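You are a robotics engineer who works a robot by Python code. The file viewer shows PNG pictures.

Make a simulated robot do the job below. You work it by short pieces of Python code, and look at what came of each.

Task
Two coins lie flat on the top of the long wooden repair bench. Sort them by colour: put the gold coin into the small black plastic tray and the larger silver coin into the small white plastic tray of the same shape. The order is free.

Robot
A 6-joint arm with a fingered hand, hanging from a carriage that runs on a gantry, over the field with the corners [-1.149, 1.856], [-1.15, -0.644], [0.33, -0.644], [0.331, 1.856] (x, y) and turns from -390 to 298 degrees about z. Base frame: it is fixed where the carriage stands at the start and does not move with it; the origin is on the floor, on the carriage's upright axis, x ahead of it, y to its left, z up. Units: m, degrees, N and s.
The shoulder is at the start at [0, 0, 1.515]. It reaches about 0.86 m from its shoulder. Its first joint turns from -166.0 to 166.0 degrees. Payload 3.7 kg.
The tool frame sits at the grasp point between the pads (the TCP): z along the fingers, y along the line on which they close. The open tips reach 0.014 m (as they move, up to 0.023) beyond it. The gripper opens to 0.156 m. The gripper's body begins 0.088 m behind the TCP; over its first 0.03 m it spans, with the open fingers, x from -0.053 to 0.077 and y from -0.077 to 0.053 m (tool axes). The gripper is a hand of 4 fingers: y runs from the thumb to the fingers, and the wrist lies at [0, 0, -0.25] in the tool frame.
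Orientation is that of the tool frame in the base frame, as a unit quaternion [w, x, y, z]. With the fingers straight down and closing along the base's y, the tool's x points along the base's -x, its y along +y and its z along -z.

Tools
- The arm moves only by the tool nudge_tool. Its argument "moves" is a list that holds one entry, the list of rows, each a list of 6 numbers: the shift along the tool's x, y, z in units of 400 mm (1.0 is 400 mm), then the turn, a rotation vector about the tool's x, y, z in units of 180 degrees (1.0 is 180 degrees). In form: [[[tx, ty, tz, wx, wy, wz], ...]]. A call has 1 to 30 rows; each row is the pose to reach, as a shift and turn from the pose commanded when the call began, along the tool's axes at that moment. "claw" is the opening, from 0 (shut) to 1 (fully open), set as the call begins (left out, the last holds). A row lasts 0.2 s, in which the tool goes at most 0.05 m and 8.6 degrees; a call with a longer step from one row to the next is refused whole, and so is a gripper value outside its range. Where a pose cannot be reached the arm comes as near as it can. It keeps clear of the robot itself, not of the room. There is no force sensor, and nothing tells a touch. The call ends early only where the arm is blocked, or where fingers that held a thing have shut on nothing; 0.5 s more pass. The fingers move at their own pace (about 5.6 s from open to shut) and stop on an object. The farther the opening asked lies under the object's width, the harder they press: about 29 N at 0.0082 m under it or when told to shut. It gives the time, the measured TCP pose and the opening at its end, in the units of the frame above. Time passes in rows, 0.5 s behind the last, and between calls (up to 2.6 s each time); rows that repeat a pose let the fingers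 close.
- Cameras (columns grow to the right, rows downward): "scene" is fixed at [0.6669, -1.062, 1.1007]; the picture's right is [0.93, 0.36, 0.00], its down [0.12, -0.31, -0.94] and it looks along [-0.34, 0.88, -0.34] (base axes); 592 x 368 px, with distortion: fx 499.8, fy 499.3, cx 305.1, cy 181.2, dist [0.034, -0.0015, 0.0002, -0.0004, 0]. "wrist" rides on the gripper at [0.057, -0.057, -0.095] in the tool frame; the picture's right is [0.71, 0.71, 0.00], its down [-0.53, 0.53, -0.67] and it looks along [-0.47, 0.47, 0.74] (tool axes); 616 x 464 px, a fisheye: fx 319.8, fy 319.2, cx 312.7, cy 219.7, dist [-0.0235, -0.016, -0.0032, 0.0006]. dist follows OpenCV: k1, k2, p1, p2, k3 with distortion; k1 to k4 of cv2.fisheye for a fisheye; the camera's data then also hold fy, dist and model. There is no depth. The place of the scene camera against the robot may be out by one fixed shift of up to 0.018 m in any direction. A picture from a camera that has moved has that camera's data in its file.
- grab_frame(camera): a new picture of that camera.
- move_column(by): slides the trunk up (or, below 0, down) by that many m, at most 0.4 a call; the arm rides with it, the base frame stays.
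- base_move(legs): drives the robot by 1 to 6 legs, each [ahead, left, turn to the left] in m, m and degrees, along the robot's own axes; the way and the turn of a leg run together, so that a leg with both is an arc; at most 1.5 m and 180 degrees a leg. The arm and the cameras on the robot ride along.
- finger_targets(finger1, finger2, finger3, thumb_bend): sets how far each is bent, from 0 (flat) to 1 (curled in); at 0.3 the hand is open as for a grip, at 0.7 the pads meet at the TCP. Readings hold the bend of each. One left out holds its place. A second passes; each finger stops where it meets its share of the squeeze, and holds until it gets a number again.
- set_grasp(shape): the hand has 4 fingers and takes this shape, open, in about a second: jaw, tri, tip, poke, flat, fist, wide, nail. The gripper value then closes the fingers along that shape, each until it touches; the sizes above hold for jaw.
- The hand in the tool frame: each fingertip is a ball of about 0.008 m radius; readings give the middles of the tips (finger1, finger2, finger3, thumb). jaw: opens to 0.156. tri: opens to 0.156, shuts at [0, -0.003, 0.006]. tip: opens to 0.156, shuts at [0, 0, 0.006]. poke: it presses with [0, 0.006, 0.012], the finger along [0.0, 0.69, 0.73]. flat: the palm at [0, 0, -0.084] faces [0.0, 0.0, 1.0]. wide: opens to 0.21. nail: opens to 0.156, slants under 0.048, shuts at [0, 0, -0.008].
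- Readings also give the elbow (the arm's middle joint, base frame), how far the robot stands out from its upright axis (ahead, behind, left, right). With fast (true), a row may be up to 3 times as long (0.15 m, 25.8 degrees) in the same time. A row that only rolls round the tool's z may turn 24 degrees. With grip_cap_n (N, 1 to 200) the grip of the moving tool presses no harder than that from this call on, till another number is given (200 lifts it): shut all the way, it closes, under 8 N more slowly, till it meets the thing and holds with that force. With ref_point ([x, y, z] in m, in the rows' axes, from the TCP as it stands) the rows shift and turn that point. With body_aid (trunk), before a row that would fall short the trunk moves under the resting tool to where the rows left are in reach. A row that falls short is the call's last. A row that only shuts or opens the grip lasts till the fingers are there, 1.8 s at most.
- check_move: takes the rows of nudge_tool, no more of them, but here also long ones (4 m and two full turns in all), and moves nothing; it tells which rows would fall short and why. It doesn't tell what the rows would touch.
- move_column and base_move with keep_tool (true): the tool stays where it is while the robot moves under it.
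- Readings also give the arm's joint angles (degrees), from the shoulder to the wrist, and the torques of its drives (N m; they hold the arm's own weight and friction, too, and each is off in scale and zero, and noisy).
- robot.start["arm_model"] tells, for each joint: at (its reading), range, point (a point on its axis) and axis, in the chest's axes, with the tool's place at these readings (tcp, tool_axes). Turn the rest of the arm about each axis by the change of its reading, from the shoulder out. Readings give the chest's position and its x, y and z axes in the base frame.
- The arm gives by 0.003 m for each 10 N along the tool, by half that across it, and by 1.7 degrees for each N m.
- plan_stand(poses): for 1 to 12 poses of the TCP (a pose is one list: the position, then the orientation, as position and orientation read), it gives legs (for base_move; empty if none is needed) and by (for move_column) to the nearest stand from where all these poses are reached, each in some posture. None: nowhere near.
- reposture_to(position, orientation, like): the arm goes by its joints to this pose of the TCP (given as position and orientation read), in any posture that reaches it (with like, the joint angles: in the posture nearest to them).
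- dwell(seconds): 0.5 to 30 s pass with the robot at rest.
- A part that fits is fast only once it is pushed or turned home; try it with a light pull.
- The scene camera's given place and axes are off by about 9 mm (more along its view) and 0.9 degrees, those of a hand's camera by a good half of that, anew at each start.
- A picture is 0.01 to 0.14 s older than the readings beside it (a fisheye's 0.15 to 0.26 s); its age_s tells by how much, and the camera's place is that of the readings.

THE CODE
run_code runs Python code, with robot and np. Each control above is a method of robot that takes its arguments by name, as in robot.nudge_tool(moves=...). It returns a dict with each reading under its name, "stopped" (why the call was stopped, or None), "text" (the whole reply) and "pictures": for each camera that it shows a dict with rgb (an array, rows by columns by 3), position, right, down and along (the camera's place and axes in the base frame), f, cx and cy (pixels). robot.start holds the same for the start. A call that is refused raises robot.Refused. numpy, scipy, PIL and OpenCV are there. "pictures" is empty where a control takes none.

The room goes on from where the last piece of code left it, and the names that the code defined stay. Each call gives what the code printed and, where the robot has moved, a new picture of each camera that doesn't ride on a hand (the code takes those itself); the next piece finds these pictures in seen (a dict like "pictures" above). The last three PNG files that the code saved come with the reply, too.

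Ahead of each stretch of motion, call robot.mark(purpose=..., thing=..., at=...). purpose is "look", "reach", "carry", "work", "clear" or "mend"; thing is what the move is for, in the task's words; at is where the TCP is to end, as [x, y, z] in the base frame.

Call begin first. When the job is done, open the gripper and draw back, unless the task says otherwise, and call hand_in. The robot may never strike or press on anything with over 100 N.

Request:
begin()

```text
The code runs in /workdir/runs/start0.
t: 0.0
position: [0.1524, -0.4111, 0.9433]
orientation: [-0.001, -0.001, 1.0, 0.0]
width: 0.1561
shape: jaw
bend: [0.3, 0.3, 0.3, 0.3]
fingertips: [[0.0861, 0.0002, 0.006], [0.0008, 0.0858, 0.006], [-0.0856, -0.0006, 0.0066], [-0.0001, -0.0863, 0.0059]]
joint angles: [75.3, 27.1, 0.0, 62.9, -36.5, -90.0, -128.8]
joint torques: [1.39, 12.9, -0.35, 6.68, 0.18, 0.14, 0.16]
elbow: [0.0466, -0.1784, 1.2306]
trunk travel left (down, up): [-0.662, 0.017]
robot x, y, heading: [0.0057, -0.0003, -0.1]
stands out: [0.294, 0.094, 0.094, 0.507]
chest position: [0.0002, -0.0005, 1.5152]
chest axes: [[1.0, 0.0, 0.0], [0.0, 1.0, 0.0], [0.0, 0.0, 1.0]]
at 0 s; pictures: scene
```

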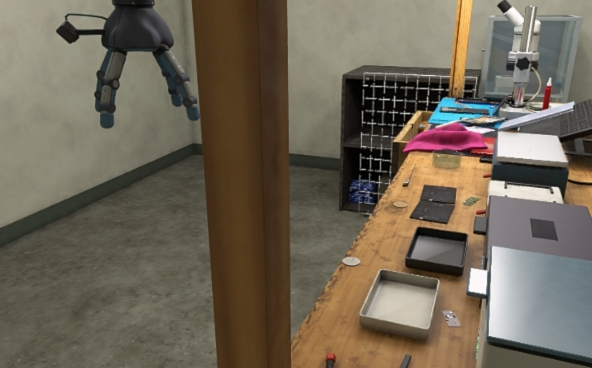

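```python
from PIL import Image
import json
print({k:v for k,v in robot.start.items() if k not in('pictures',)})
s=robot.grab_frame(camera='scene'); w=robot.grab_frame(camera='wrist')
sc=s['pictures']['scene']; wr=w['pictures']['wrist']
for p in (sc,wr): print({k:v for k,v in p.items() if k!='rgb'})
Image.fromarray(sc['rgb']).crop((290,130,592,368)).resize((1208,952),Image.LANCZOS).save('sc.png')
Image.fromarray(wr['rgb']).resize((1232,928),Image.LANCZOS).save('wr.png')
Image.fromarray(sc['rgb']).resize((1184,736),Image.LANCZOS).save('sc2.png')
```

```text
{'stopped': None, 'text': 't: 0.0\nposition: [0.1524, -0.4111, 0.9433]\norientation: [-0.001, -0.001, 1.0, 0.0]\nwidth: 0.1561\nshape: jaw\nbend: [0.3, 0.3, 0.3, 0.3]\nfingertips: [[0.0861, 0.0002, 0.006], [0.0008, 0.0858, 0.006], [-0.0856, -0.0006, 0.0066], [-0.0001, -0.0863, 0.0059]]\njoint angles: [75.3, 27.1, 0.0, 62.9, -36.5, -90.0, -128.8]\njoint torques: [1.39, 12.9, -0.35, 6.68, 0.18, 0.14, 0.16]\nelbow: [0.0466, -0.1784, 1.2306]\ntrunk travel left (down, up): [-0.662, 0.017]\nrobot x, y, heading: [0.0057, -0.0003, -0.1]\nstands out: [0.294, 0.094, 0.094, 0.507]\nchest position: [0.0002, -0.0005, 1.5152]\nchest axes: [[1.0, 0.0, 0.0], [0.0, 1.0, 0.0], [0.0, 0.0, 1.0]]', 't': 0.0, 'position': [0.1524, -0.4111, 0.9433], 'orientation': [-0.001, -0.001, 1.0, 0.0], 'width': 0.1561, 'shape': 'jaw', 'bend': [0.3, 0.3, 0.3, 0.3], 'fingertips': [[0.0861, 0.0002, 0.006], [0.0008, 0.0858, 0.006], [-0.0856, -0.0006, 0.0066], [-0.0001, -0.0863, 0.0059]], 'joint angles': [75.3, 27.1, 0.0, 62.9, -36.5, -90.0, -128.8], 'joint torques': [1.39, 12.9, -0.35, 6.68, 0.18, 0.14, 0.16], 'elbow': [0.0466, -0.1784, 1.2306], 'trunk travel left (down, up)': [-0.662, 0.017], 'robot x, y, heading': [0.0057, -0.0003, -0.1], 'stands out': [0.294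, 0.094, 0.094, 0.507], 'chest position': [0.0002, -0.0005, 1.5152], 'chest axes': [[1.0, 0.0, 0.0], [0.0, 1.0, 0.0], [0.0, 0.0, 1.0]], 'arm_model': {'at': [75.34, 27.13, 0.0, 62.87, -36.51, -90.0, -128.83], 'range': [[-164.0, 164.0], [-66.0, 124.0], [0.0, 0.0], [2.0, 147.0], [-84.0, 84.0], [-115.0, 115.0], [-172.0, 172.0]], 'point': [[0.0, 0.0, 0.0984], [0.0, 0.0, 0.0], [0.0117, -0.0449, -0.0906], [0.0471, -0.18, -0.286], [0.0958, -0.3661, -0.3211], [0.1527, -0.412, -0.3211], [0.1527, -0.412, -0.3911]], 'axis': [[0.0, 0.0, -1.0], [-0.9675, -0.253, 0.0], [0.0, 0.0, 0.0], [-0.9675, -0.253, 0.0], [0.0, 0.0, -1.0], [-0.627, -0.779, 0.0], [0.0, 0.0, -1.0]], 'slides': [False, False, False, False, False, False, False], 'tcp': [0.1527, -0.412, -0.5715], 'tool_axes': [[-1.0, 0.0, 0.0], [0.0, 1.0, 0.0], [0.0, 0.0, -1.0]]}}
{'position': array([ 0.6669, -1.062 ,  1.1007]), 'right': array([0.933 , 0.3598, 0.    ]), 'down': array([ 0.1212, -0.3142, -0.9416]), 'along': array([-0.3388,  0.8785, -0.3368]), 'f': 499.8, 'cx': 305.1, 'cy': 181.2, 'fy': 499.3, 'dist': array([ 0.034 , -0.0015,  0.0002, -0.0004,  0.    ]), 'model': 'radial', 'age_s': 0.046}
{'position': array([ 0.0945, -0.469 ,  1.0389]), 'right': array([-7.081e-01,  7.061e-01,  1.000e-04]), 'down': array([0.5252, 0.5266, 0.6685]), 'along': array([ 0.4719,  0.4734, -0.7437]), 'f': 319.8, 'cx': 312.7, 'cy': 219.7, 'fy': 319.2, 'dist': array([-0.0235, -0.016 , -0.0032,  0.0006]), 'model': 'fisheye', 'age_s': 0.191}
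at 0 s; pictures: sc.png, wr.png, sc2.png
```

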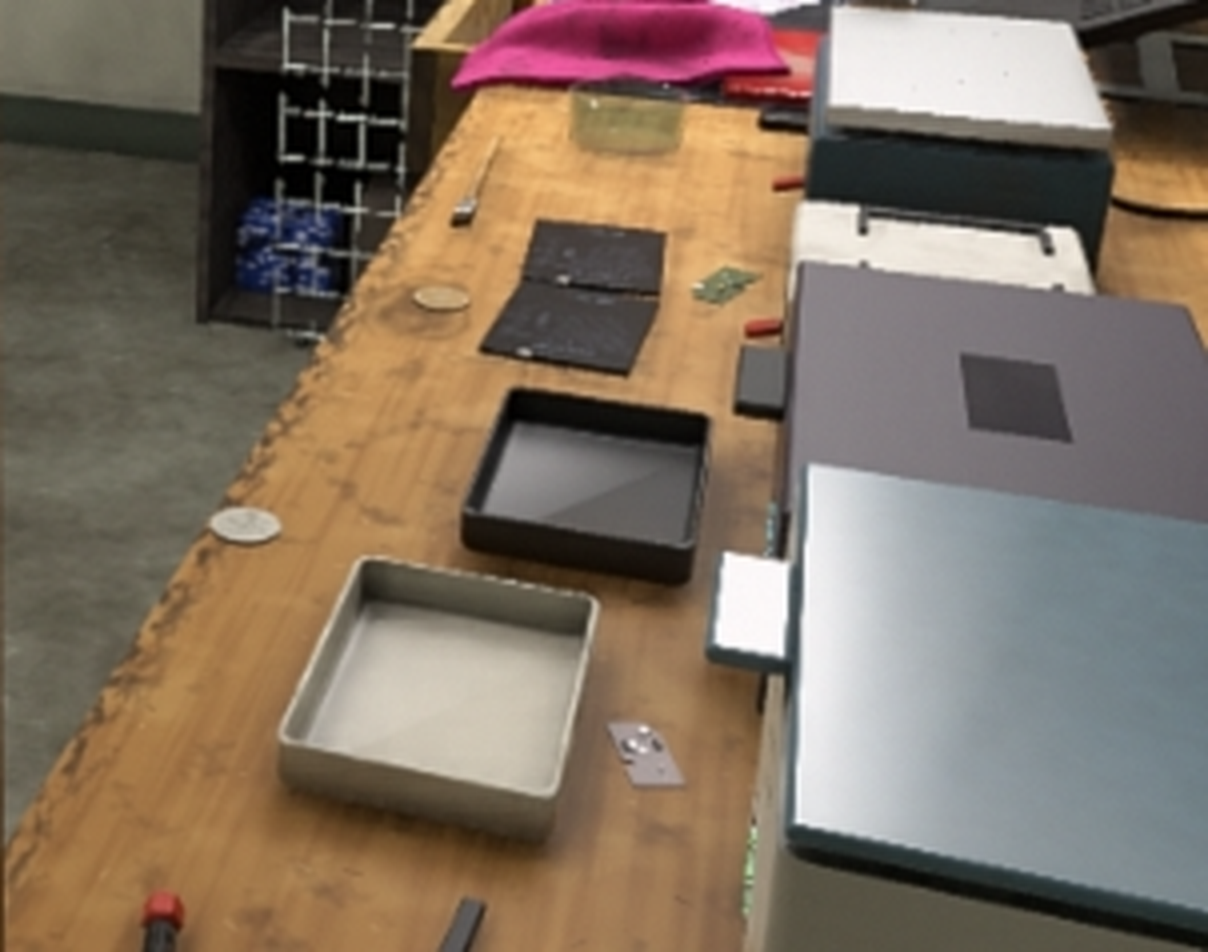

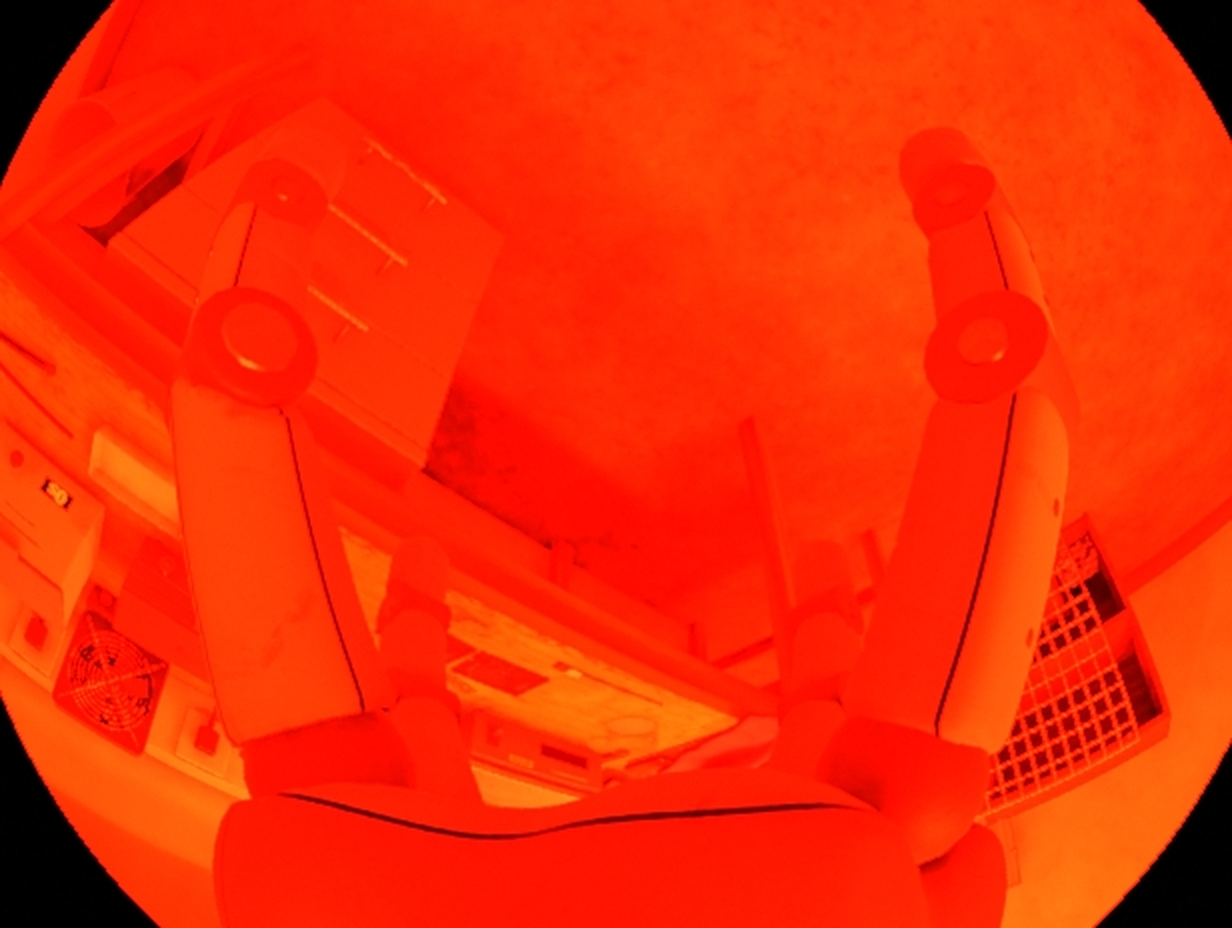

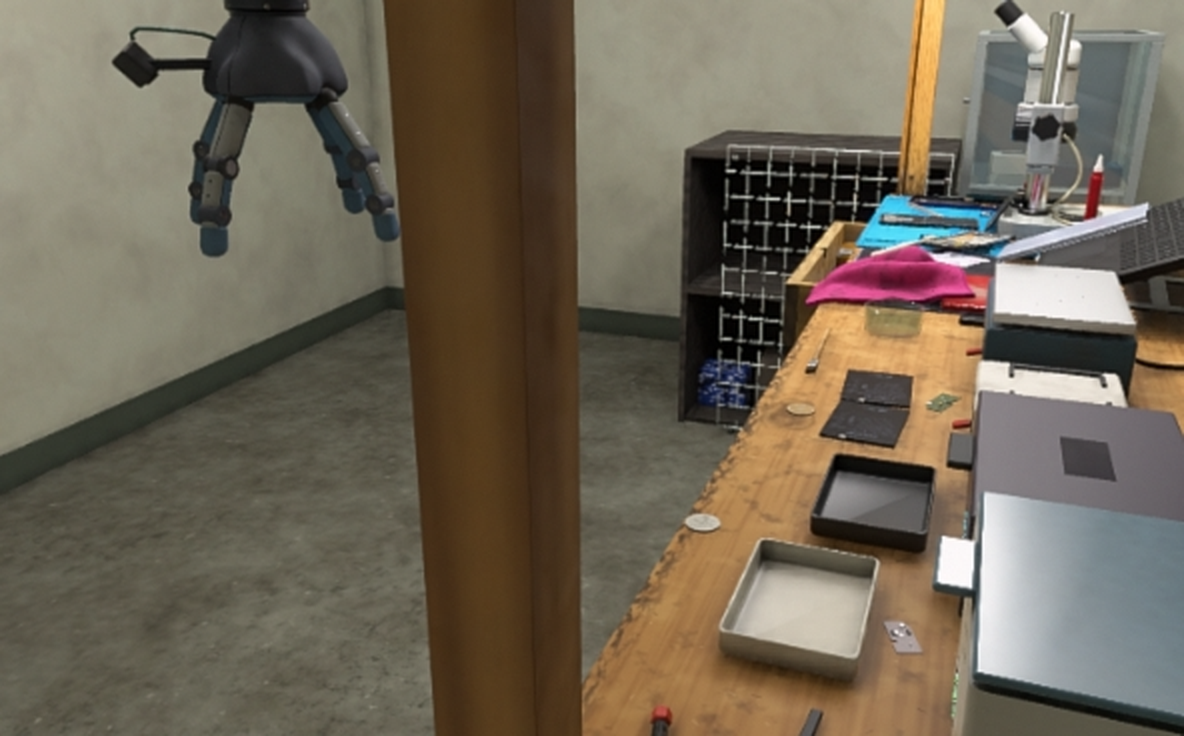

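```python
a=wr['rgb'].astype(float)
for c in range(3): print(np.percentile(a[...,c],[1,10,30,50,70,90,99,100]))
def gray(rgb):
    a=rgb.astype(float)
    g=a[...,0]*0.25+a[...,1]*1.0+a[...,2]
    return np.clip(g/ np.percentile(g,99.8)*255,0,255).astype(np.uint8)
Image.fromarray(gray(wr['rgb'])).resize((1232,928),Image.LANCZOS).save('wr.png')
Image.fromarray(np.hstack([wr['rgb'][...,c] for c in range(3)])).save('ch.png')
```

```text
[  0. 251. 254. 255. 255. 255. 255. 255.]
[  0.  15.  29.  40.  58.  74. 115. 146.]
[ 0.  0.  1.  3.  5.  9. 20. 49.]
at 0 s; pictures: wr.png, ch.png
```

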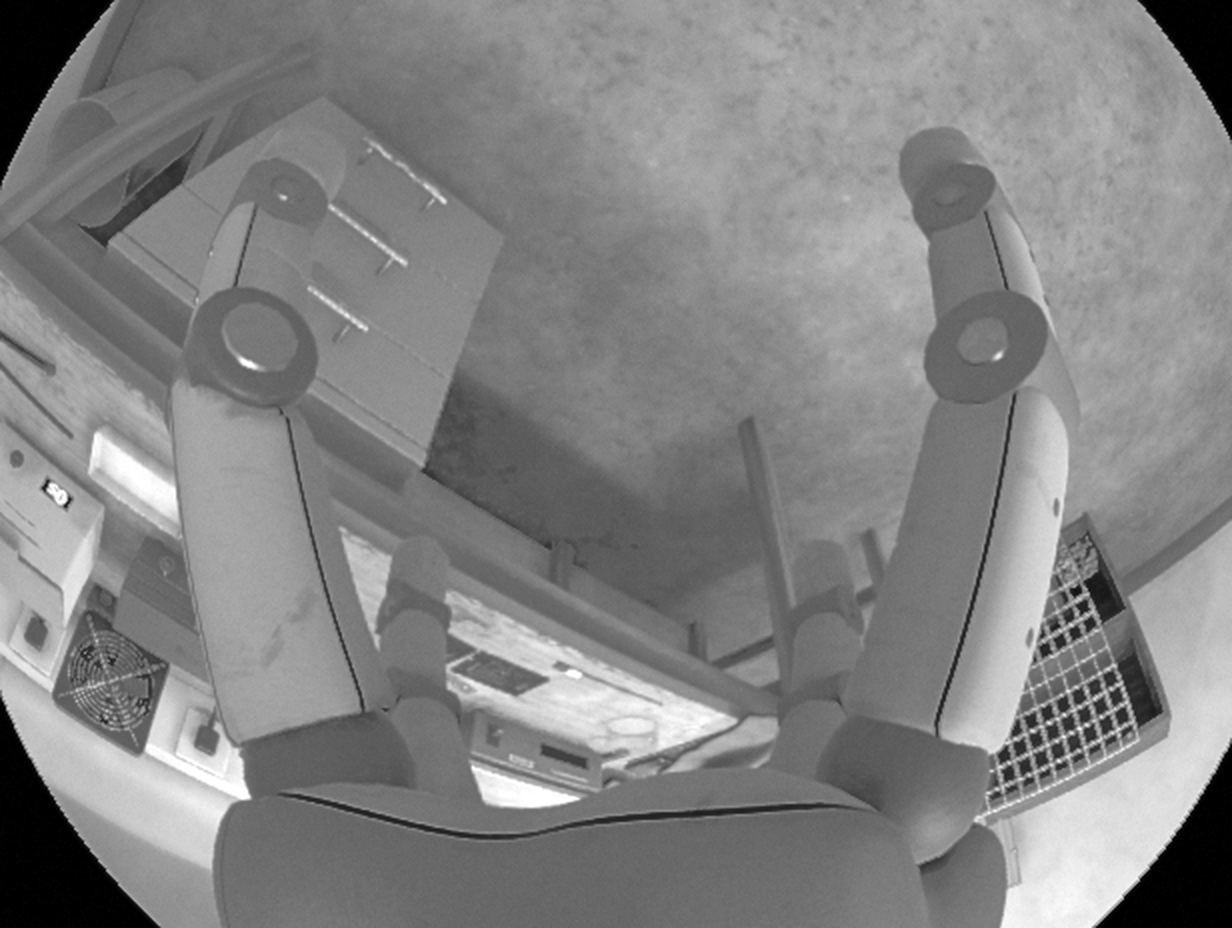

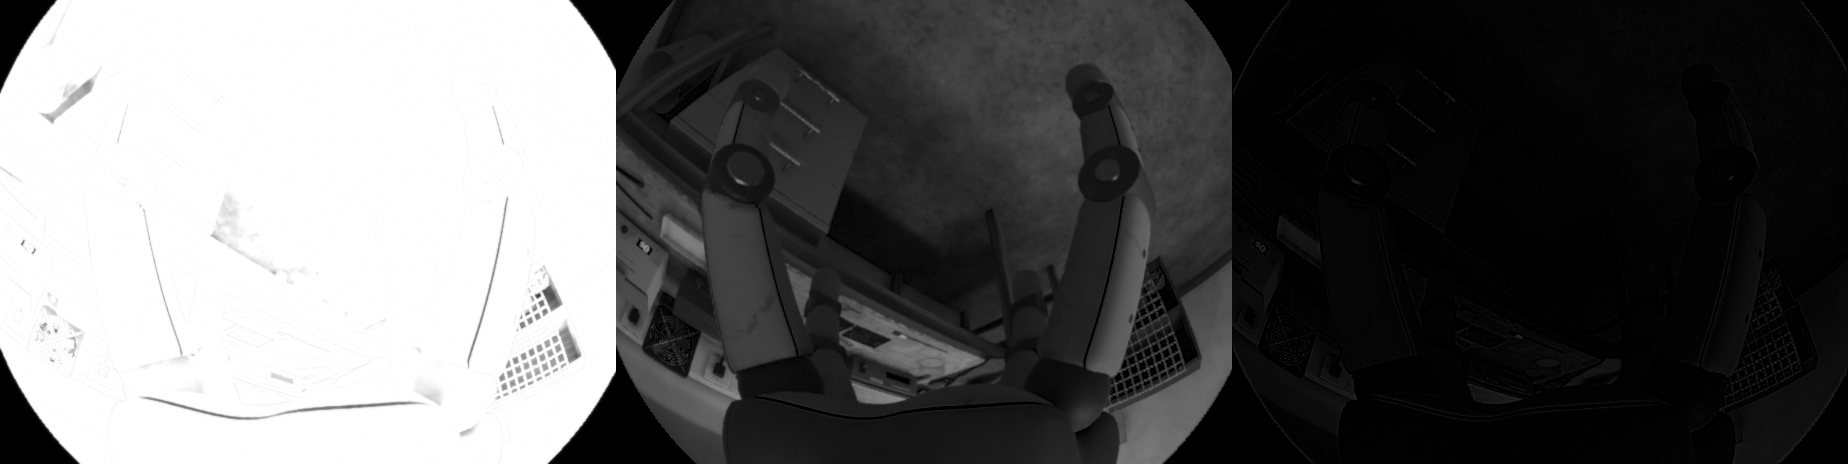

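```python
import cv2
from scipy.spatial.transform import Rotation as Rot
def K(p): return np.array([[p['f'],0,p['cx']],[0,p['fy'],p['cy']],[0,0,1.]])
def Rc(p): return np.array([p['right'],p['down'],p['along']]).T
def ray(p,u,v):
    pt=np.array([[[u,v]]],float)
    if p['model']=='fisheye':
        x=(u-p['cx'])/p['f']; y=(v-p['cy'])/p['fy']; td=np.hypot(x,y); t=td; k=p['dist']
        for i in range(30):
            f=t*(1+k[0]*t**2+k[1]*t**4+k[2]*t**6+k[3]*t**8)-td
            t-=f/(1+3*k[0]*t**2+5*k[1]*t**4+7*k[2]*t**6+9*k[3]*t**8)
        d=np.array([np.sin(t)*x/max(td,1e-9),np.sin(t)*y/max(td,1e-9),np.cos(t)])
    else:
        x,y=cv2.undistortPoints(pt,K(p),np.array(p['dist'])).ravel(); d=np.array([x,y,1.])
    d=Rc(p)@d
    return d/np.linalg.norm(d)
def proj(p,P):
    c=Rc(p).T@(np.array(P)-p['position'])
    if p['model']=='fisheye':
        r=np.hypot(c[0],c[1]); t=np.arctan2(r,c[2]); k=p['dist']
        td=t*(1+k[0]*t**2+k[1]*t**4+k[2]*t**6+k[3]*t**8)
        return np.array([p['cx']+p['f']*td*c[0]/r,p['cy']+p['fy']*td*c[1]/r])
    return cv2.projectPoints(c.reshape(1,3),np.zeros(3),np.zeros(3),K(p),np.array(p['dist']))[0].ravel()
def onz(p,u,v,z):
    d=ray(p,u,v); return p['position']+d*(z-p['position'][2])/d[2]
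def tri(obs):
    A=np.zeros((3,3));b=np.zeros(3)
    for p,u,v in obs:
        d=ray(p,u,v);M=np.eye(3)-np.outer(d,d);A+=M;b+=M@p['position']
    X=np.linalg.solve(A,b)
    return X,[np.round(proj(p,X)-[u,v],1) for p,u,v in obs]
def gray(rgb,top=None):
    a=rgb.astype(float)
    g=a[...,0]*0.05+a[...,1]*1.0+a[...,2]*0.3
    top=top or g.max()
    return (np.clip(g/top,0,1)**0.85*255).astype(np.uint8)
from PIL import ImageDraw
def crop(img,box,s,name,step=20):
    im=Image.fromarray(img).convert('RGB').crop(box).resize(((box[2]-box[0])*s,(box[3]-box[1])*s),Image.BICUBIC)
    d=ImageDraw.Draw(im)
    for x in range((box[0]//step+1)*step,box[2],step):
        X=(x-box[0]+.5)*s; d.line([X,0,X,8],fill=(0,255,0)); d.text((X+2,8),str(x),fill=(0,255,0))
    for y in range((box[1]//step+1)*step,box[3],step):
        Y=(y-box[1]+.5)*s; d.line([0,Y,8,Y],fill=(0,255,0)); d.text((10,Y-5),str(y),fill=(0,255,0))
    im.save(name); return im
g0=gray(wr['rgb'])
crop(g0,(160,250,400,410),6,'a.png'); crop(g0,(0,140,140,300),7,'b.png'); crop(sc['rgb'],(380,140,500,240),10,'c.png')
```

```text
at 0 s; pictures: a.png, b.png, c.png
```

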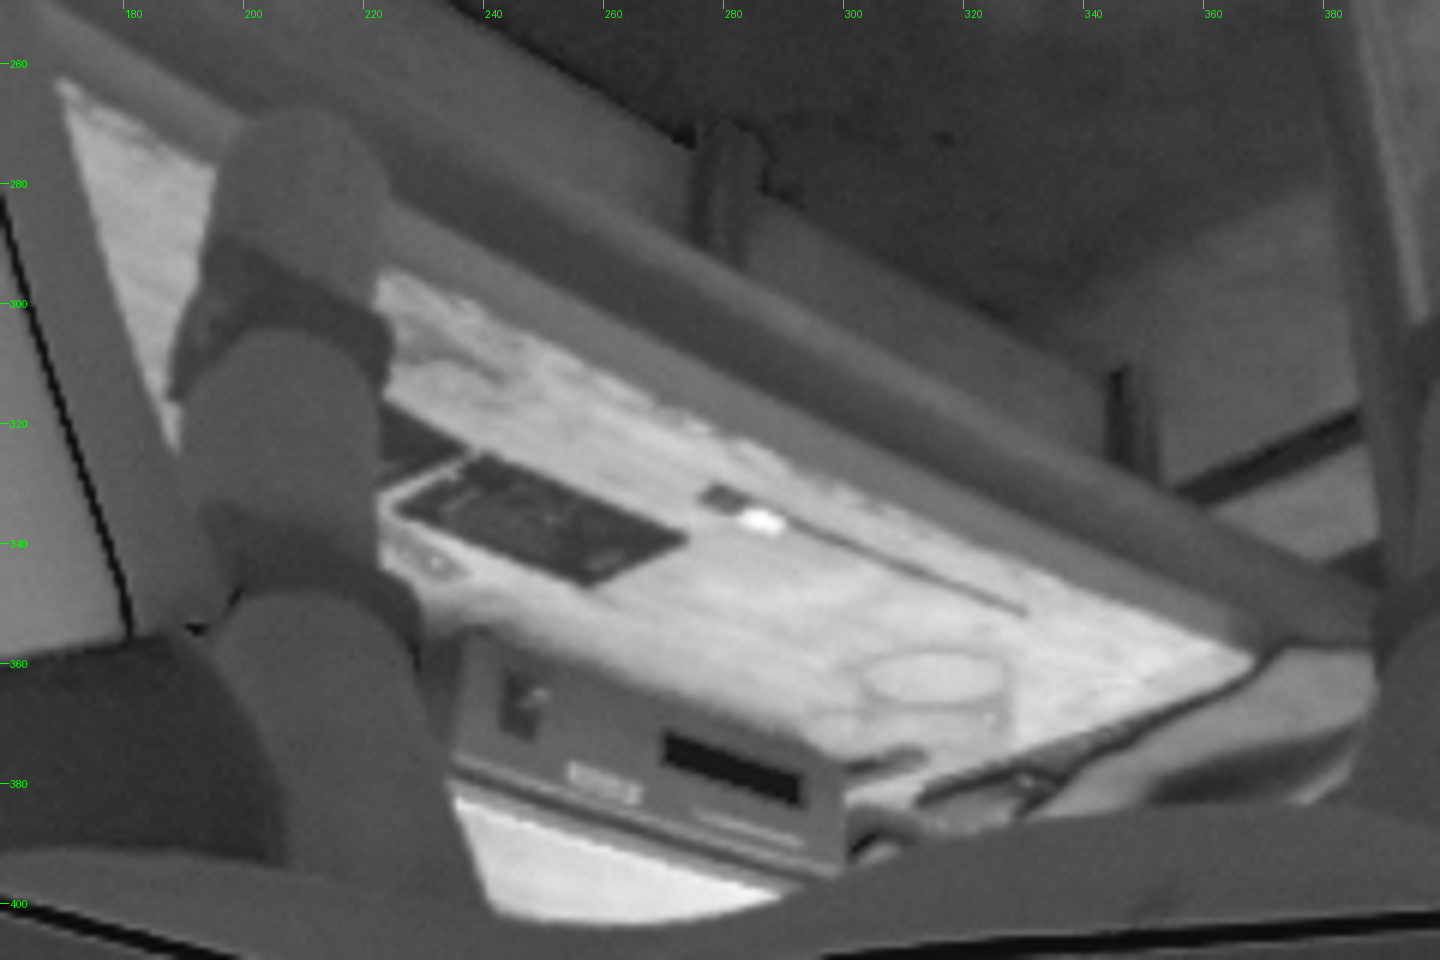

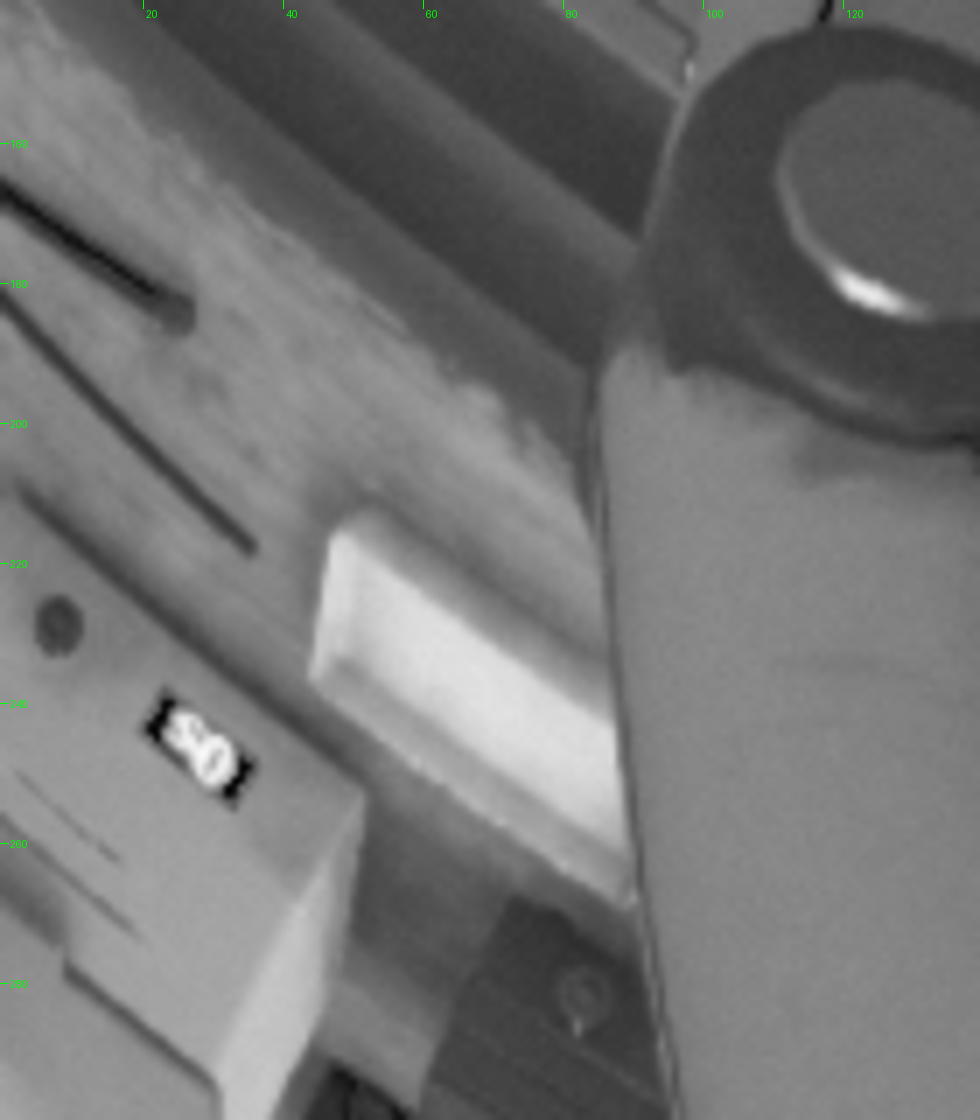

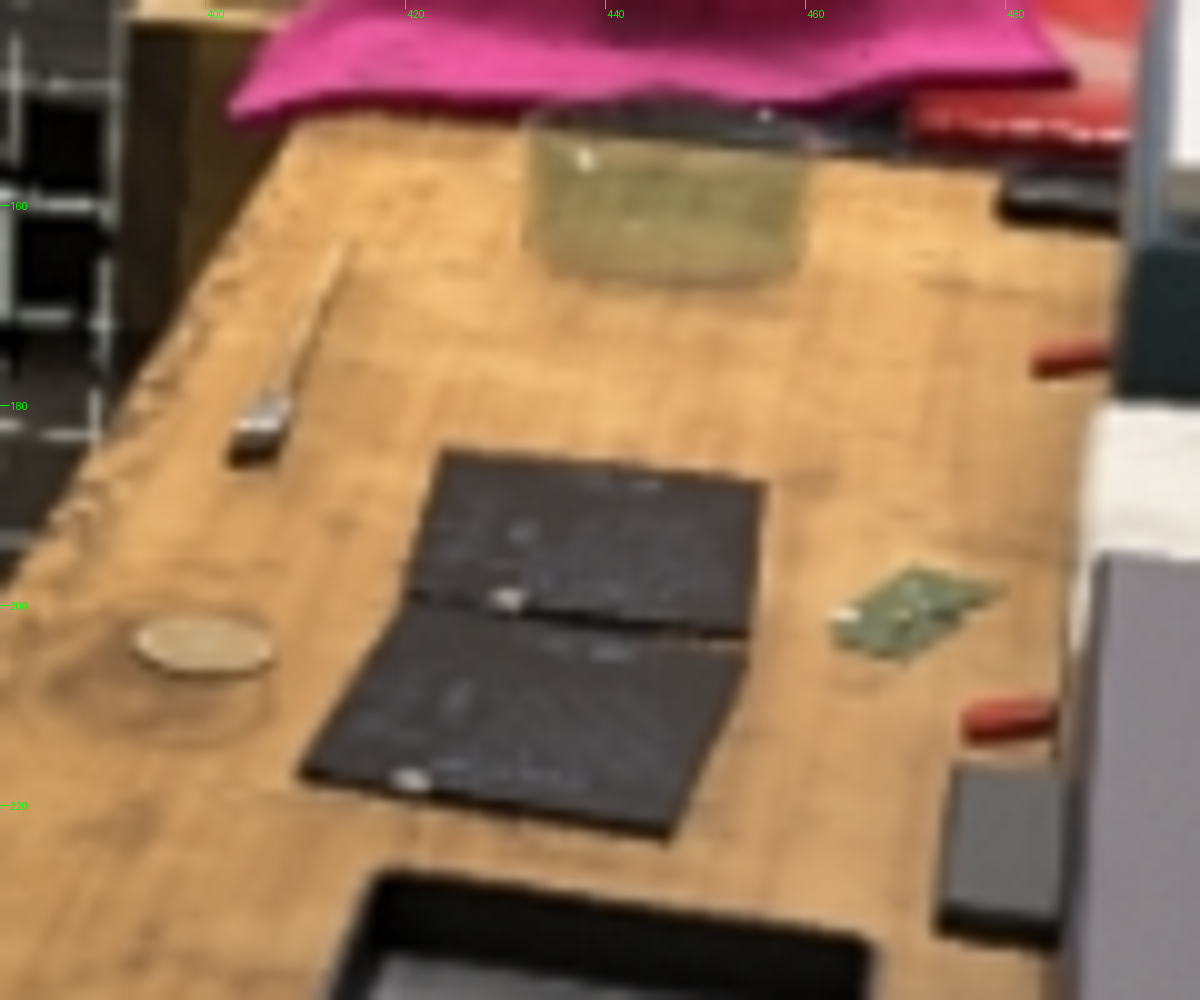

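```python
pairs={'pad far left':((423.5,184.3),(274.5,339.3)),'pad far right':((456,187.7),(257.5,347.5)),'pad near left':((420,199.3),(240.3,324.7)),'pad near right':((454.5,203),(224.5,334.3)),
'brush end':((414,164),(330.5,351.5)),'ferrule':((406,180.5),(286,336.3)),
'wtray near left':((360,314.5),(47.5,215.5)),'wtray near right':((428.5,329),(44,237)),'wtray far right':((439,279.5),(90,269)),'screwdr':((330.5,357),(25,184.5)),'stick':((408,355.5),(35.5,218))}
for k,(a,b) in pairs.items(): print(k,*tri([(sc,*a),(wr,*b)]))
for z in (0.74,0.75,0.76,0.78):
    print(z,'silver',onz(sc,351,261,z),'gold',onz(sc,399.8,204,z), np.linalg.norm(onz(sc,342,261,z)-onz(sc,360,261,z)),np.linalg.norm(onz(sc,392.8,204,z)-onz(sc,406.8,204,z)))
crop(sc['rgb'],(330,215,490,345),8,'c.png',10)
```

```text
pad far left [ 0.55029669 -0.11740622  0.7600858 ] [array([-0.9,  1.9]), array([0.1, 2. ])]
pad far right [ 0.61130325 -0.11371219  0.75938285] [array([-0.9,  2.2]), array([0.1, 2.1])]
pad near left [ 0.55571732 -0.19578535  0.75823252] [array([-1. ,  2.1]), array([0.1, 2.2])]
pad near right [ 0.6160489  -0.19336307  0.75870361] [array([-1. ,  2.2]), array([0. , 2.1])]
brush end [0.51149499 0.00249864 0.76098704] [array([-0.8,  2. ]), array([0.1, 2.2])]
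ferrule [ 0.51596734 -0.11718022  0.76415939] [array([-0.7,  1.6]), array([0.1, 1.7])]
wtray near left [ 0.55103388 -0.59148374  0.76839819] [array([-0.6,  0.7]), array([0. , 0.6])]
wtray near right [ 0.62567423 -0.59185995  0.76737518] [array([-1.7,  2.2]), array([0. , 1.7])]
wtray far right [ 0.62379175 -0.48408602  0.76738107] [array([-1.4,  2. ]), array([0. , 1.7])]
screwdr [ 0.53842223 -0.65742315  0.75719821] [array([-0.4,  0.3]), array([0. , 0.3])]
stick [ 0.61090978 -0.62431333  0.7540546 ] [array([-1.3,  1.4]), array([0. , 1.1])]
0.74 silver [ 0.49373451 -0.42417976  0.74      ] gold [ 0.51807468 -0.17647324  0.74      ] 0.02662989328951223 0.026526683586828404
0.75 silver [ 0.49853532 -0.4418626   0.75      ] gold [ 0.5222007  -0.20102347  0.75      ] 0.02589160958312152 0.025791261252843818
0.76 silver [ 0.50333614 -0.45954545  0.76      ] gold [ 0.52632671 -0.2255737   0.76      ] 0.025153325876730782 0.025055838918859128
0.78 silver [ 0.51293778 -0.49491114  0.78      ] gold [ 0.53457874 -0.27467416  0.78      ] 0.02367675846394943 0.023584994250889633
at 0 s; pictures: c.png
```

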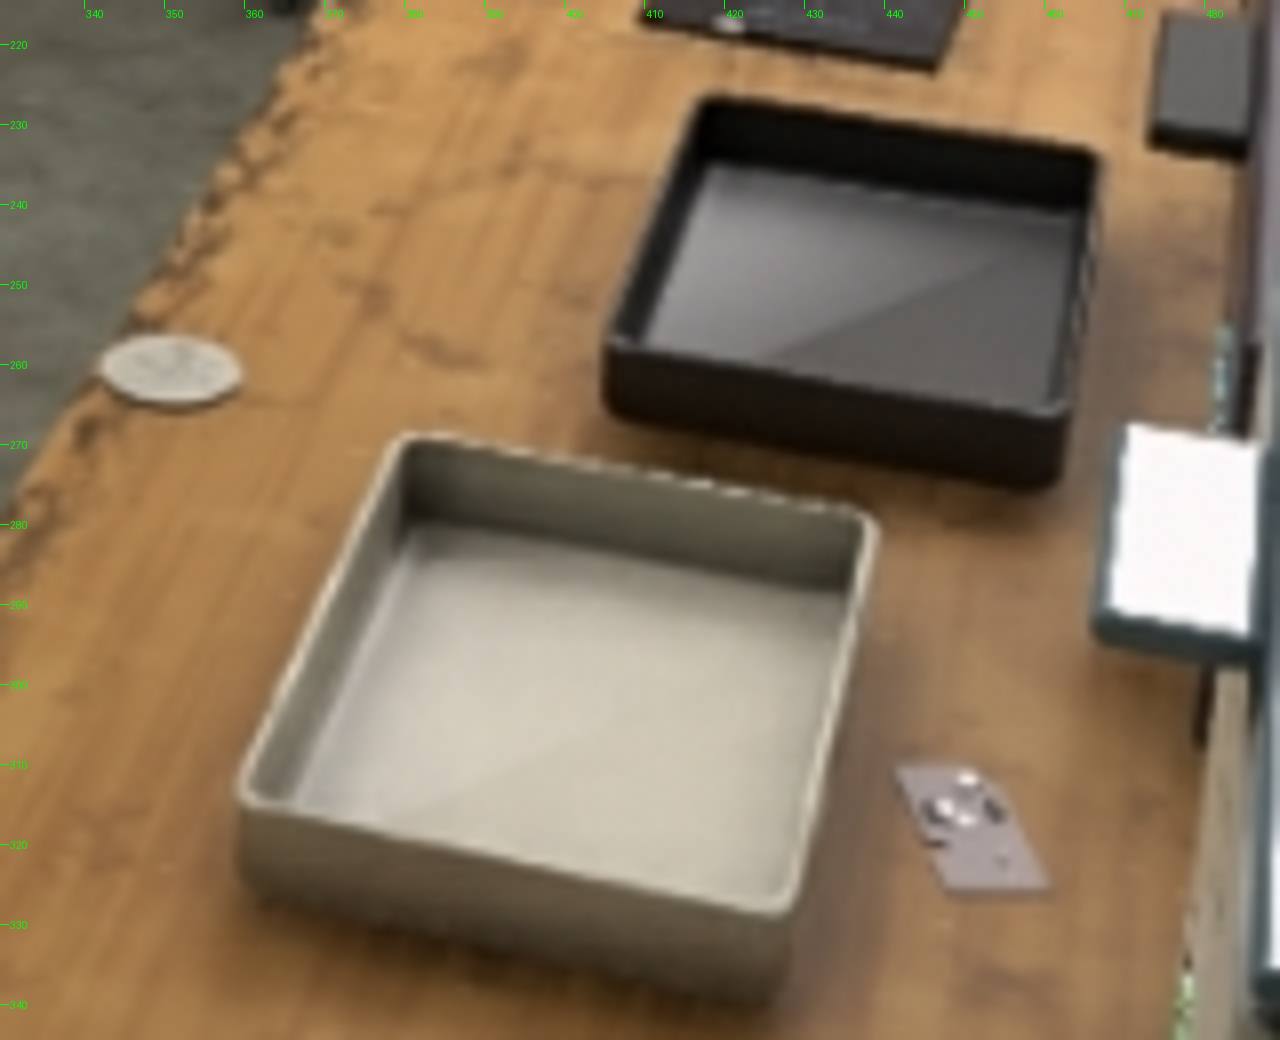

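```python
np.set_printoptions(precision=4,suppress=True)
print('post foot',onz(wr,155,25,0),onz(wr,152,31,0))
for n,px in dict(w=[(359.5,314.5),(428.5,329),(439.5,278.5),(379,268.5)],b=[(405,257),(463,266.5),(467.5,233),(417,226)]).items():
    P=np.array([onz(sc,*q,0.768) for q in px]); print(n,P,P.mean(0))
print('edge',[onz(sc,*q,0.75) for q in [(292,343),(330,278),(369,216),(408,153)]])
print('instr corner',tri([(sc,491.5,246),(wr,31,296)]), tri([(sc,491.5,246),(wr,32,311)]))
print('instr base',onz(wr,51.5,252,0.755),onz(wr,3,209,0.752))
for q in [(192,2),(259,2),(287,2),(217,366),(266,366),(291,366)]:
    d=ray(sc,*q); print(q,d,[ (sc['position']+d*(x-sc['position'][0])/d[0]) for x in (0.44,0.485)])
# rectified wrist view looking along +x
def virt(p,img,along,up,f,W,H):
    along=np.array(along,float);along/=np.linalg.norm(along); r=np.cross(along,up);r/=np.linalg.norm(r);dn=np.cross(along,r)
    u,v=np.meshgrid(np.arange(W)-W/2,np.arange(H)-H/2)
    D=along*f+u[...,None]*r+v[...,None]*dn
    return samp(p,img,D)
def samp(p,img,D):
    c=D@Rc(p)
    if p['model']=='fisheye':
        r=np.hypot(c[...,0],c[...,1])+1e-12; t=np.arctan2(r,c[...,2]);k=p['dist']
        td=t*(1+k[0]*t**2+k[1]*t**4+k[2]*t**6+k[3]*t**8); td[t>1.45]=10
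        U=p['cx']+p['f']*td*c[...,0]/r;V=p['cy']+p['fy']*td*c[...,1]/r
    else:
        x=c[...,0]/c[...,2];y=c[...,1]/c[...,2];r2=x*x+y*y;k=p['dist'];s=1+k[0]*r2+k[1]*r2*r2
        U=p['cx']+p['f']*x*s;V=p['cy']+p['fy']*y*s
    return cv2.remap(img,U.astype(np.float32),V.astype(np.float32),cv2.INTER_CUBIC)
Image.fromarray(virt(wr,g0,[1,-0.1,-0.8],[0,0,1],600,1200,1000)).save('a.png')
crop(g0,(0,0,200,400),3,'b.png')
```

```text
post foot [ 0.5078 -0.801   0.    ] [ 0.5321 -0.7974  0.    ]
w [[ 0.5507 -0.5897  0.768 ]
 [ 0.6269 -0.5883  0.768 ]
 [ 0.6251 -0.4768  0.768 ]
 [ 0.5475 -0.4799  0.768 ]] [ 0.5875 -0.5337  0.768 ]
b [[ 0.5737 -0.4356  0.768 ]
 [ 0.6504 -0.4339  0.768 ]
 [ 0.6484 -0.3243  0.768 ]
 [ 0.5726 -0.3267  0.768 ]] [ 0.6113 -0.3801  0.768 ]
edge [array([ 0.4896, -0.6418,  0.75  ]), array([ 0.4852, -0.4975,  0.75  ]), array([ 0.4829, -0.2753,  0.75  ]), array([0.4768, 0.1374, 0.75  ])]
instr corner (array([ 0.677 , -0.5684,  0.8627]), [array([-2.3,  4.3]), array([-0.1,  2.8])]) (array([ 0.6811, -0.561 ,  0.8729]), [array([ 3.5, -7.1]), array([-0. , -4.6])])
instr base [ 0.6771 -0.575   0.755 ] [ 0.6742 -0.7217  0.752 ]
(192, 2) [-0.5453  0.8382 -0.0008] [array([ 0.44  , -0.7132,  1.1004]), array([ 0.485 , -0.7824,  1.1004])]
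(259, 2) [-0.4388  0.8986 -0.0003] [array([ 0.44  , -0.5974,  1.1005]), array([ 0.485 , -0.6895,  1.1006])]
(287, 2) [-0.3912  0.9203 -0.0002] [array([ 0.44  , -0.5283,  1.1006]), array([ 0.485 , -0.6341,  1.1006])]
(217, 366) [-0.4238  0.6481 -0.6327] [array([ 0.44 , -0.715,  0.762]), array([ 0.485 , -0.7838,  0.8291])]
(266, 366) [-0.3432  0.6877 -0.6397] [array([ 0.44  , -0.6074,  0.6778]), array([ 0.485 , -0.6975,  0.7617])]
(291, 366) [-0.3005  0.7061 -0.6413] [array([ 0.44  , -0.5288,  0.6164]), array([ 0.485 , -0.6345,  0.7125])]
at 0 s; pictures: a.png, b.png
```

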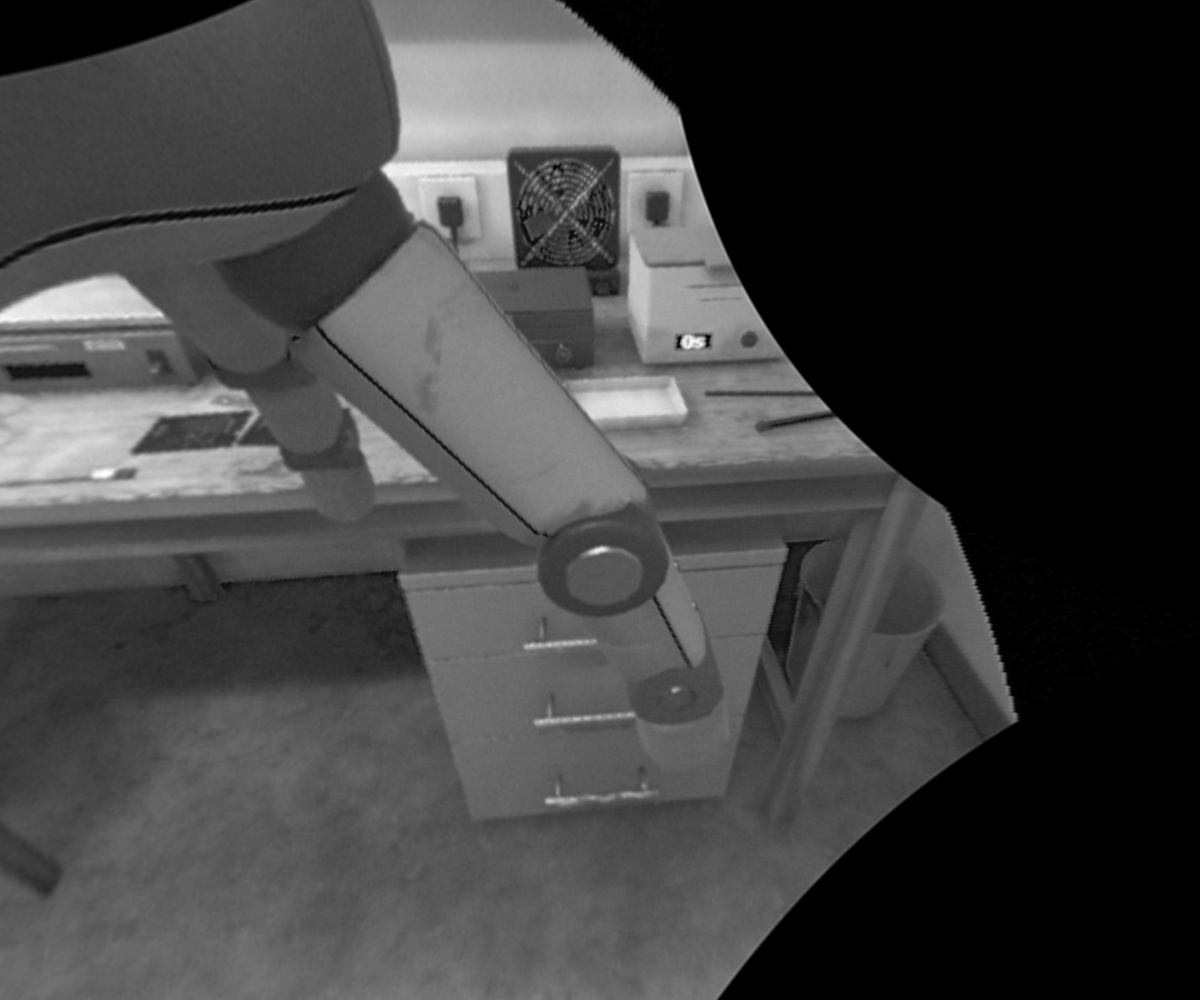

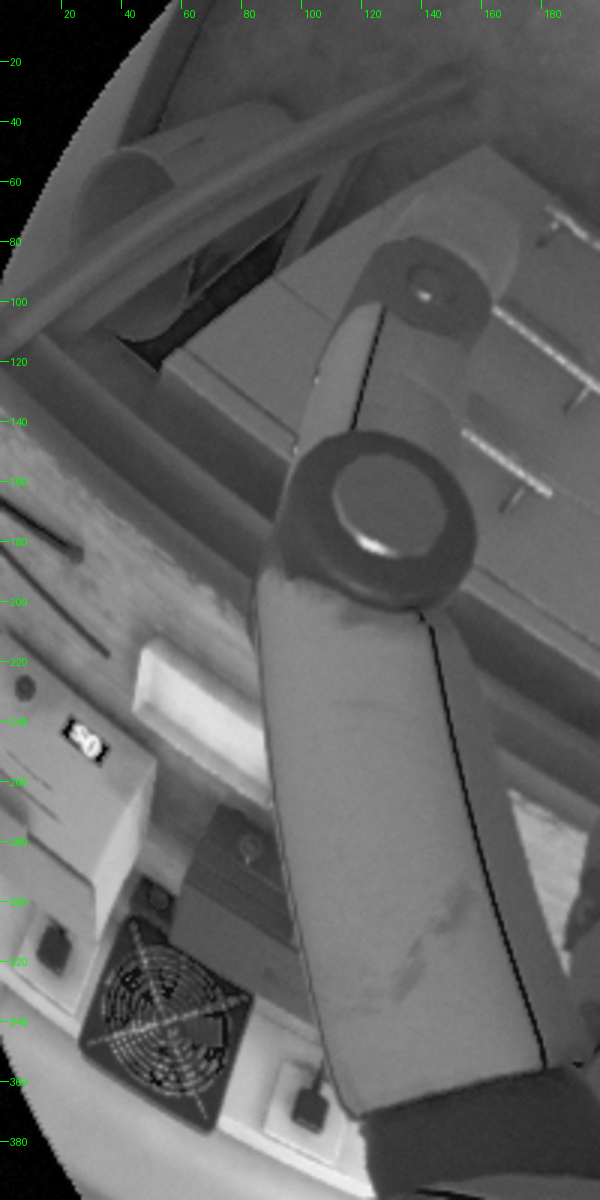

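```python
from scipy.optimize import least_squares
am=robot.start['arm_model']
R0=np.array([[-1,0,0],[0,1,0],[0,0,-1.]])
def Ryaw(psi): return Rot.from_euler('z',psi,degrees=True).as_matrix()@R0
def q_of(R): q=Rot.from_matrix(R).as_quat(); return [float(q[3]),*map(float,q[:3])]
def R_of(q): return Rot.from_quat([q[1],q[2],q[3],q[0]]).as_matrix()
def fk(q):
    R=np.eye(3);t=np.zeros(3);pts=[]
    for i in range(7):
        p=np.array(am['point'][i]);a=np.array(am['axis'][i]);pts.append(R@p+t)
        Ri=Rot.from_rotvec(a*np.radians(q[i]-am['at'][i])).as_matrix()
        t=t+R@(p-Ri@p);R=R@Ri
    return R@np.array(am['tcp'])+t,R@np.array(am['tool_axes']).T,np.array(pts)
def ik(P,R,chest,head,q0):
    H=Rot.from_euler('z',head,degrees=True).as_matrix(); P=H.T@(np.array(P)-chest);R=H.T@R
    def f(x):
        p,r,_=fk([x[0],x[1],0,*x[2:]]);return np.r_[p-P,0.3*Rot.from_matrix(r@R.T).as_rotvec()]
    s=least_squares(f,q0);return np.round(s.x,1),round(np.linalg.norm(s.fun),4)
T=[([0.4985,-0.442,0.755],-7),([0.4985,-0.442,0.84],-7),([0.5875,-0.534,0.76],-80),([0.5875,-0.534,0.81],-80),([0.522,-0.201,0.755],-60),([0.522,-0.201,0.82],-60),([0.611,-0.38,0.76],-85)]
print(robot.plan_stand(poses=[p+q_of(Ryaw(y)) for p,y in T])['text'])
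for ch,hd in [((0.15,-0.30,1.40),45),((0.2,-0.25,1.40),30),((0.2,-0.3,1.40),30),((0.15,-0.3,1.30),30)]:
    print(ch,hd, 'tool rides to',np.array(ch[:2])+Rot.from_euler('z',hd,degrees=True).apply([0.1524,-0.411,0])[:2])
    for p,y in T:
        az=np.degrees(np.arctan2(p[1]-ch[1],p[0]-ch[0]))
        print('  ',p,y,ik(p,Ryaw(y),np.array(ch),hd,[hd-az,30,40,0,-70,-165+(az+75)-y]))
```

```text
legs: None
by: None
(0.15, -0.3, 1.4) 45 tool rides to [ 0.5484 -0.4829]
   [0.4985, -0.442, 0.755] -7 (array([  67.2,   14.5,   66.7,    0. ,  -81.3, -105.2]), np.float64(0.0))
   [0.4985, -0.442, 0.84] -7 (array([  67.2,   12.7,   87.8,    0. , -100.5, -105.2]), np.float64(0.0))
   [0.5875, -0.534, 0.76] -80 (array([ 73.1,  45.5,  13.4,   0. , -57. , -38.1]), np.float64(0.0184))
   [0.5875, -0.534, 0.81] -80 (array([ 73.1,  41.6,  31.9,   0. , -73.5, -38.1]), np.float64(0.0))
   [0.522, -0.201, 0.755] -60 (array([ 30.1,  16.3,  64.1,   0. , -80.4, -15.1]), np.float64(0.0))
   [0.522, -0.201, 0.82] -60 (array([ 30.1,  14.2,  81.4,   0. , -95.6, -15.1]), np.float64(0.0))
   [0.611, -0.38, 0.76] -85 (array([ 54.8,  43.3,  15.8,   0. , -59. , -14.8]), np.float64(0.0))
(0.2, -0.25, 1.4) 30 tool rides to [ 0.5375 -0.5297]
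   [0.4985, -0.442, 0.755] -7 (array([  62.7,   10.4,   72.7,    0. ,  -83. , -115.7]), np.float64(0.0))
   [0.4985, -0.442, 0.84] -7 (array([  62.7,    9. ,   92.8,    0. , -101.8, -115.7]), np.float64(0.0))
   [0.5875, -0.534, 0.76] -80 (array([ 66.2,  44.8,  13.5,   0. , -57.5, -46.2]), np.float64(0.008))
   [0.5875, -0.534, 0.81] -80 (array([ 66.2,  35.6,  43.6,   0. , -79.2, -46.2]), np.float64(0.0))
   [0.522, -0.201, 0.755] -60 (array([ 21.3,   5. ,  79.7,   0. , -84.7, -21.3]), np.float64(0.0))
   [0.522, -0.201, 0.82] -60 (array([ 21.3,   3.9,  95.1,   0. , -99. , -21.3]), np.float64(0.0))
   [0.611, -0.38, 0.76] -85 (array([ 47.5,  26.6,  48.6,   0. , -75.2, -22.6]), np.float64(0.0))
(0.2, -0.3, 1.4) 30 tool rides to [ 0.5375 -0.5797]
   [0.4985, -0.442, 0.755] -7 (array([  55.4,    5.9,   78.6,    0. ,  -84.5, -108.4]), np.float64(0.0))
   [0.4985, -0.442, 0.84] -7 (array([  55.4,    4.9,   98.1,    0. , -103. , -108.4]), np.float64(0.0))
   [0.5875, -0.534, 0.76] -80 (array([ 61.1,  33.4,  36.1,   0. , -69.5, -41.1]), np.float64(0.0))
   [0.5875, -0.534, 0.81] -80 (array([ 61.1,  28.1,  57.1,   0. , -85.3, -41.1]), np.float64(0.0))
   [0.522, -0.201, 0.755] -60 (array([ 12.9,   7. ,  77.1,   0. , -84.1, -12.9]), np.float64(0.0))
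   [0.522, -0.201, 0.82] -60 (array([ 12.9,   5.8,  92.7,   0. , -98.5, -12.9]), np.float64(0.0))
   [0.611, -0.38, 0.76] -85 (array([ 41. ,  23.5,  53.9,   0. , -77.4, -16. ]), np.float64(0.0))
(0.15, -0.3, 1.3) 30 tool rides to [ 0.4875 -0.5797]
   [0.4985, -0.442, 0.755] -7 (array([  52.2,   12.9,   90.7,    0. , -103.6, -105.2]), np.float64(0.0))
   [0.4985, -0.442, 0.84] -7 (array([  52.2,   16.5,  104.3,    0. , -120.8, -105.2]), np.float64(0.0))
   [0.5875, -0.534, 0.76] -80 (array([ 58.1,  36.7,  52.5,   0. , -89.2, -38.1]), np.float64(0.0))
   [0.5875, -0.534, 0.81] -80 (array([  58.1,   36.2,   64.3,    0. , -100.4,  -38.1]), np.float64(0.0))
   [0.522, -0.201, 0.755] -60 (array([  15.1,   14.4,   88.6,    0. , -103. ,  -15.1]), np.float64(0.0))
   [0.522, -0.201, 0.82] -60 (array([  15.1,   16.7,   99.4,    0. , -116.1,  -15.1]), np.float64(0.0))
   [0.611, -0.38, 0.76] -85 (array([ 39.8,  30.1,  64.6,   0. , -94.6, -14.8]), np.float64(0.0))
at 0 s; pictures: scene
```

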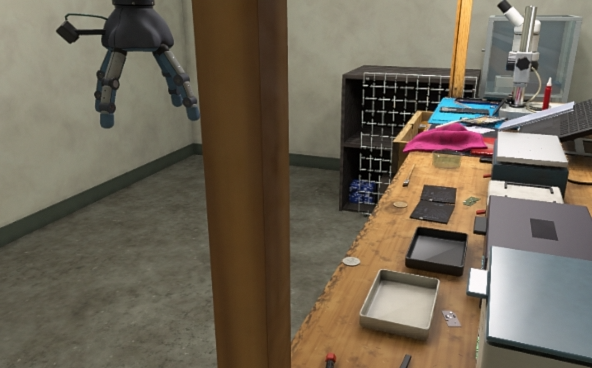

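```python
for p,y in T:
    print(p,y,robot.plan_stand(poses=[p+q_of(Ryaw(y))])['text'].replace('\n',' | '))
for idx in [(0,1),(0,2),(0,1,2,3),(4,5,6),(0,2,4,6),(2,4)]:
    print(idx,robot.plan_stand(poses=[T[i][0]+q_of(Ryaw(T[i][1])) for i in idx])['text'].replace('\n',' | '))
```

```text
[0.4985, -0.442, 0.755] -7 legs: [[0.225, -0.225, 0.0]] | by: -0.2
[0.4985, -0.442, 0.84] -7 legs: [[0.15, -0.225, 0.0]] | by: -0.2
[0.5875, -0.534, 0.76] -80 legs: [[0.3, -0.3, 0.0]] | by: -0.2
[0.5875, -0.534, 0.81] -80 legs: [[0.3271, -0.225, 0.0]] | by: -0.2
[0.522, -0.201, 0.755] -60 legs: [[0.15, -0.15, 0.0]] | by: -0.2
[0.522, -0.201, 0.82] -60 legs: [[0.15, 0.0, 0.0]] | by: -0.2
[0.611, -0.38, 0.76] -85 legs: [[0.3272, -0.15, 0.0]] | by: -0.2
(0, 1) legs: [[0.15, -0.225, 0.0]] | by: -0.2
(0, 2) legs: [[0.3, -0.3, 0.0]] | by: -0.2
(0, 1, 2, 3) legs: None | by: None
(4, 5, 6) legs: [[0.225, -0.45, 0.0]] | by: -0.2
(0, 2, 4, 6) legs: [[0.3, -0.3, 0.0]] | by: -0.2
(2, 4) legs: [[0.3, -0.3, 0.0]] | by: -0.2
at 0 s; pictures: scene
```

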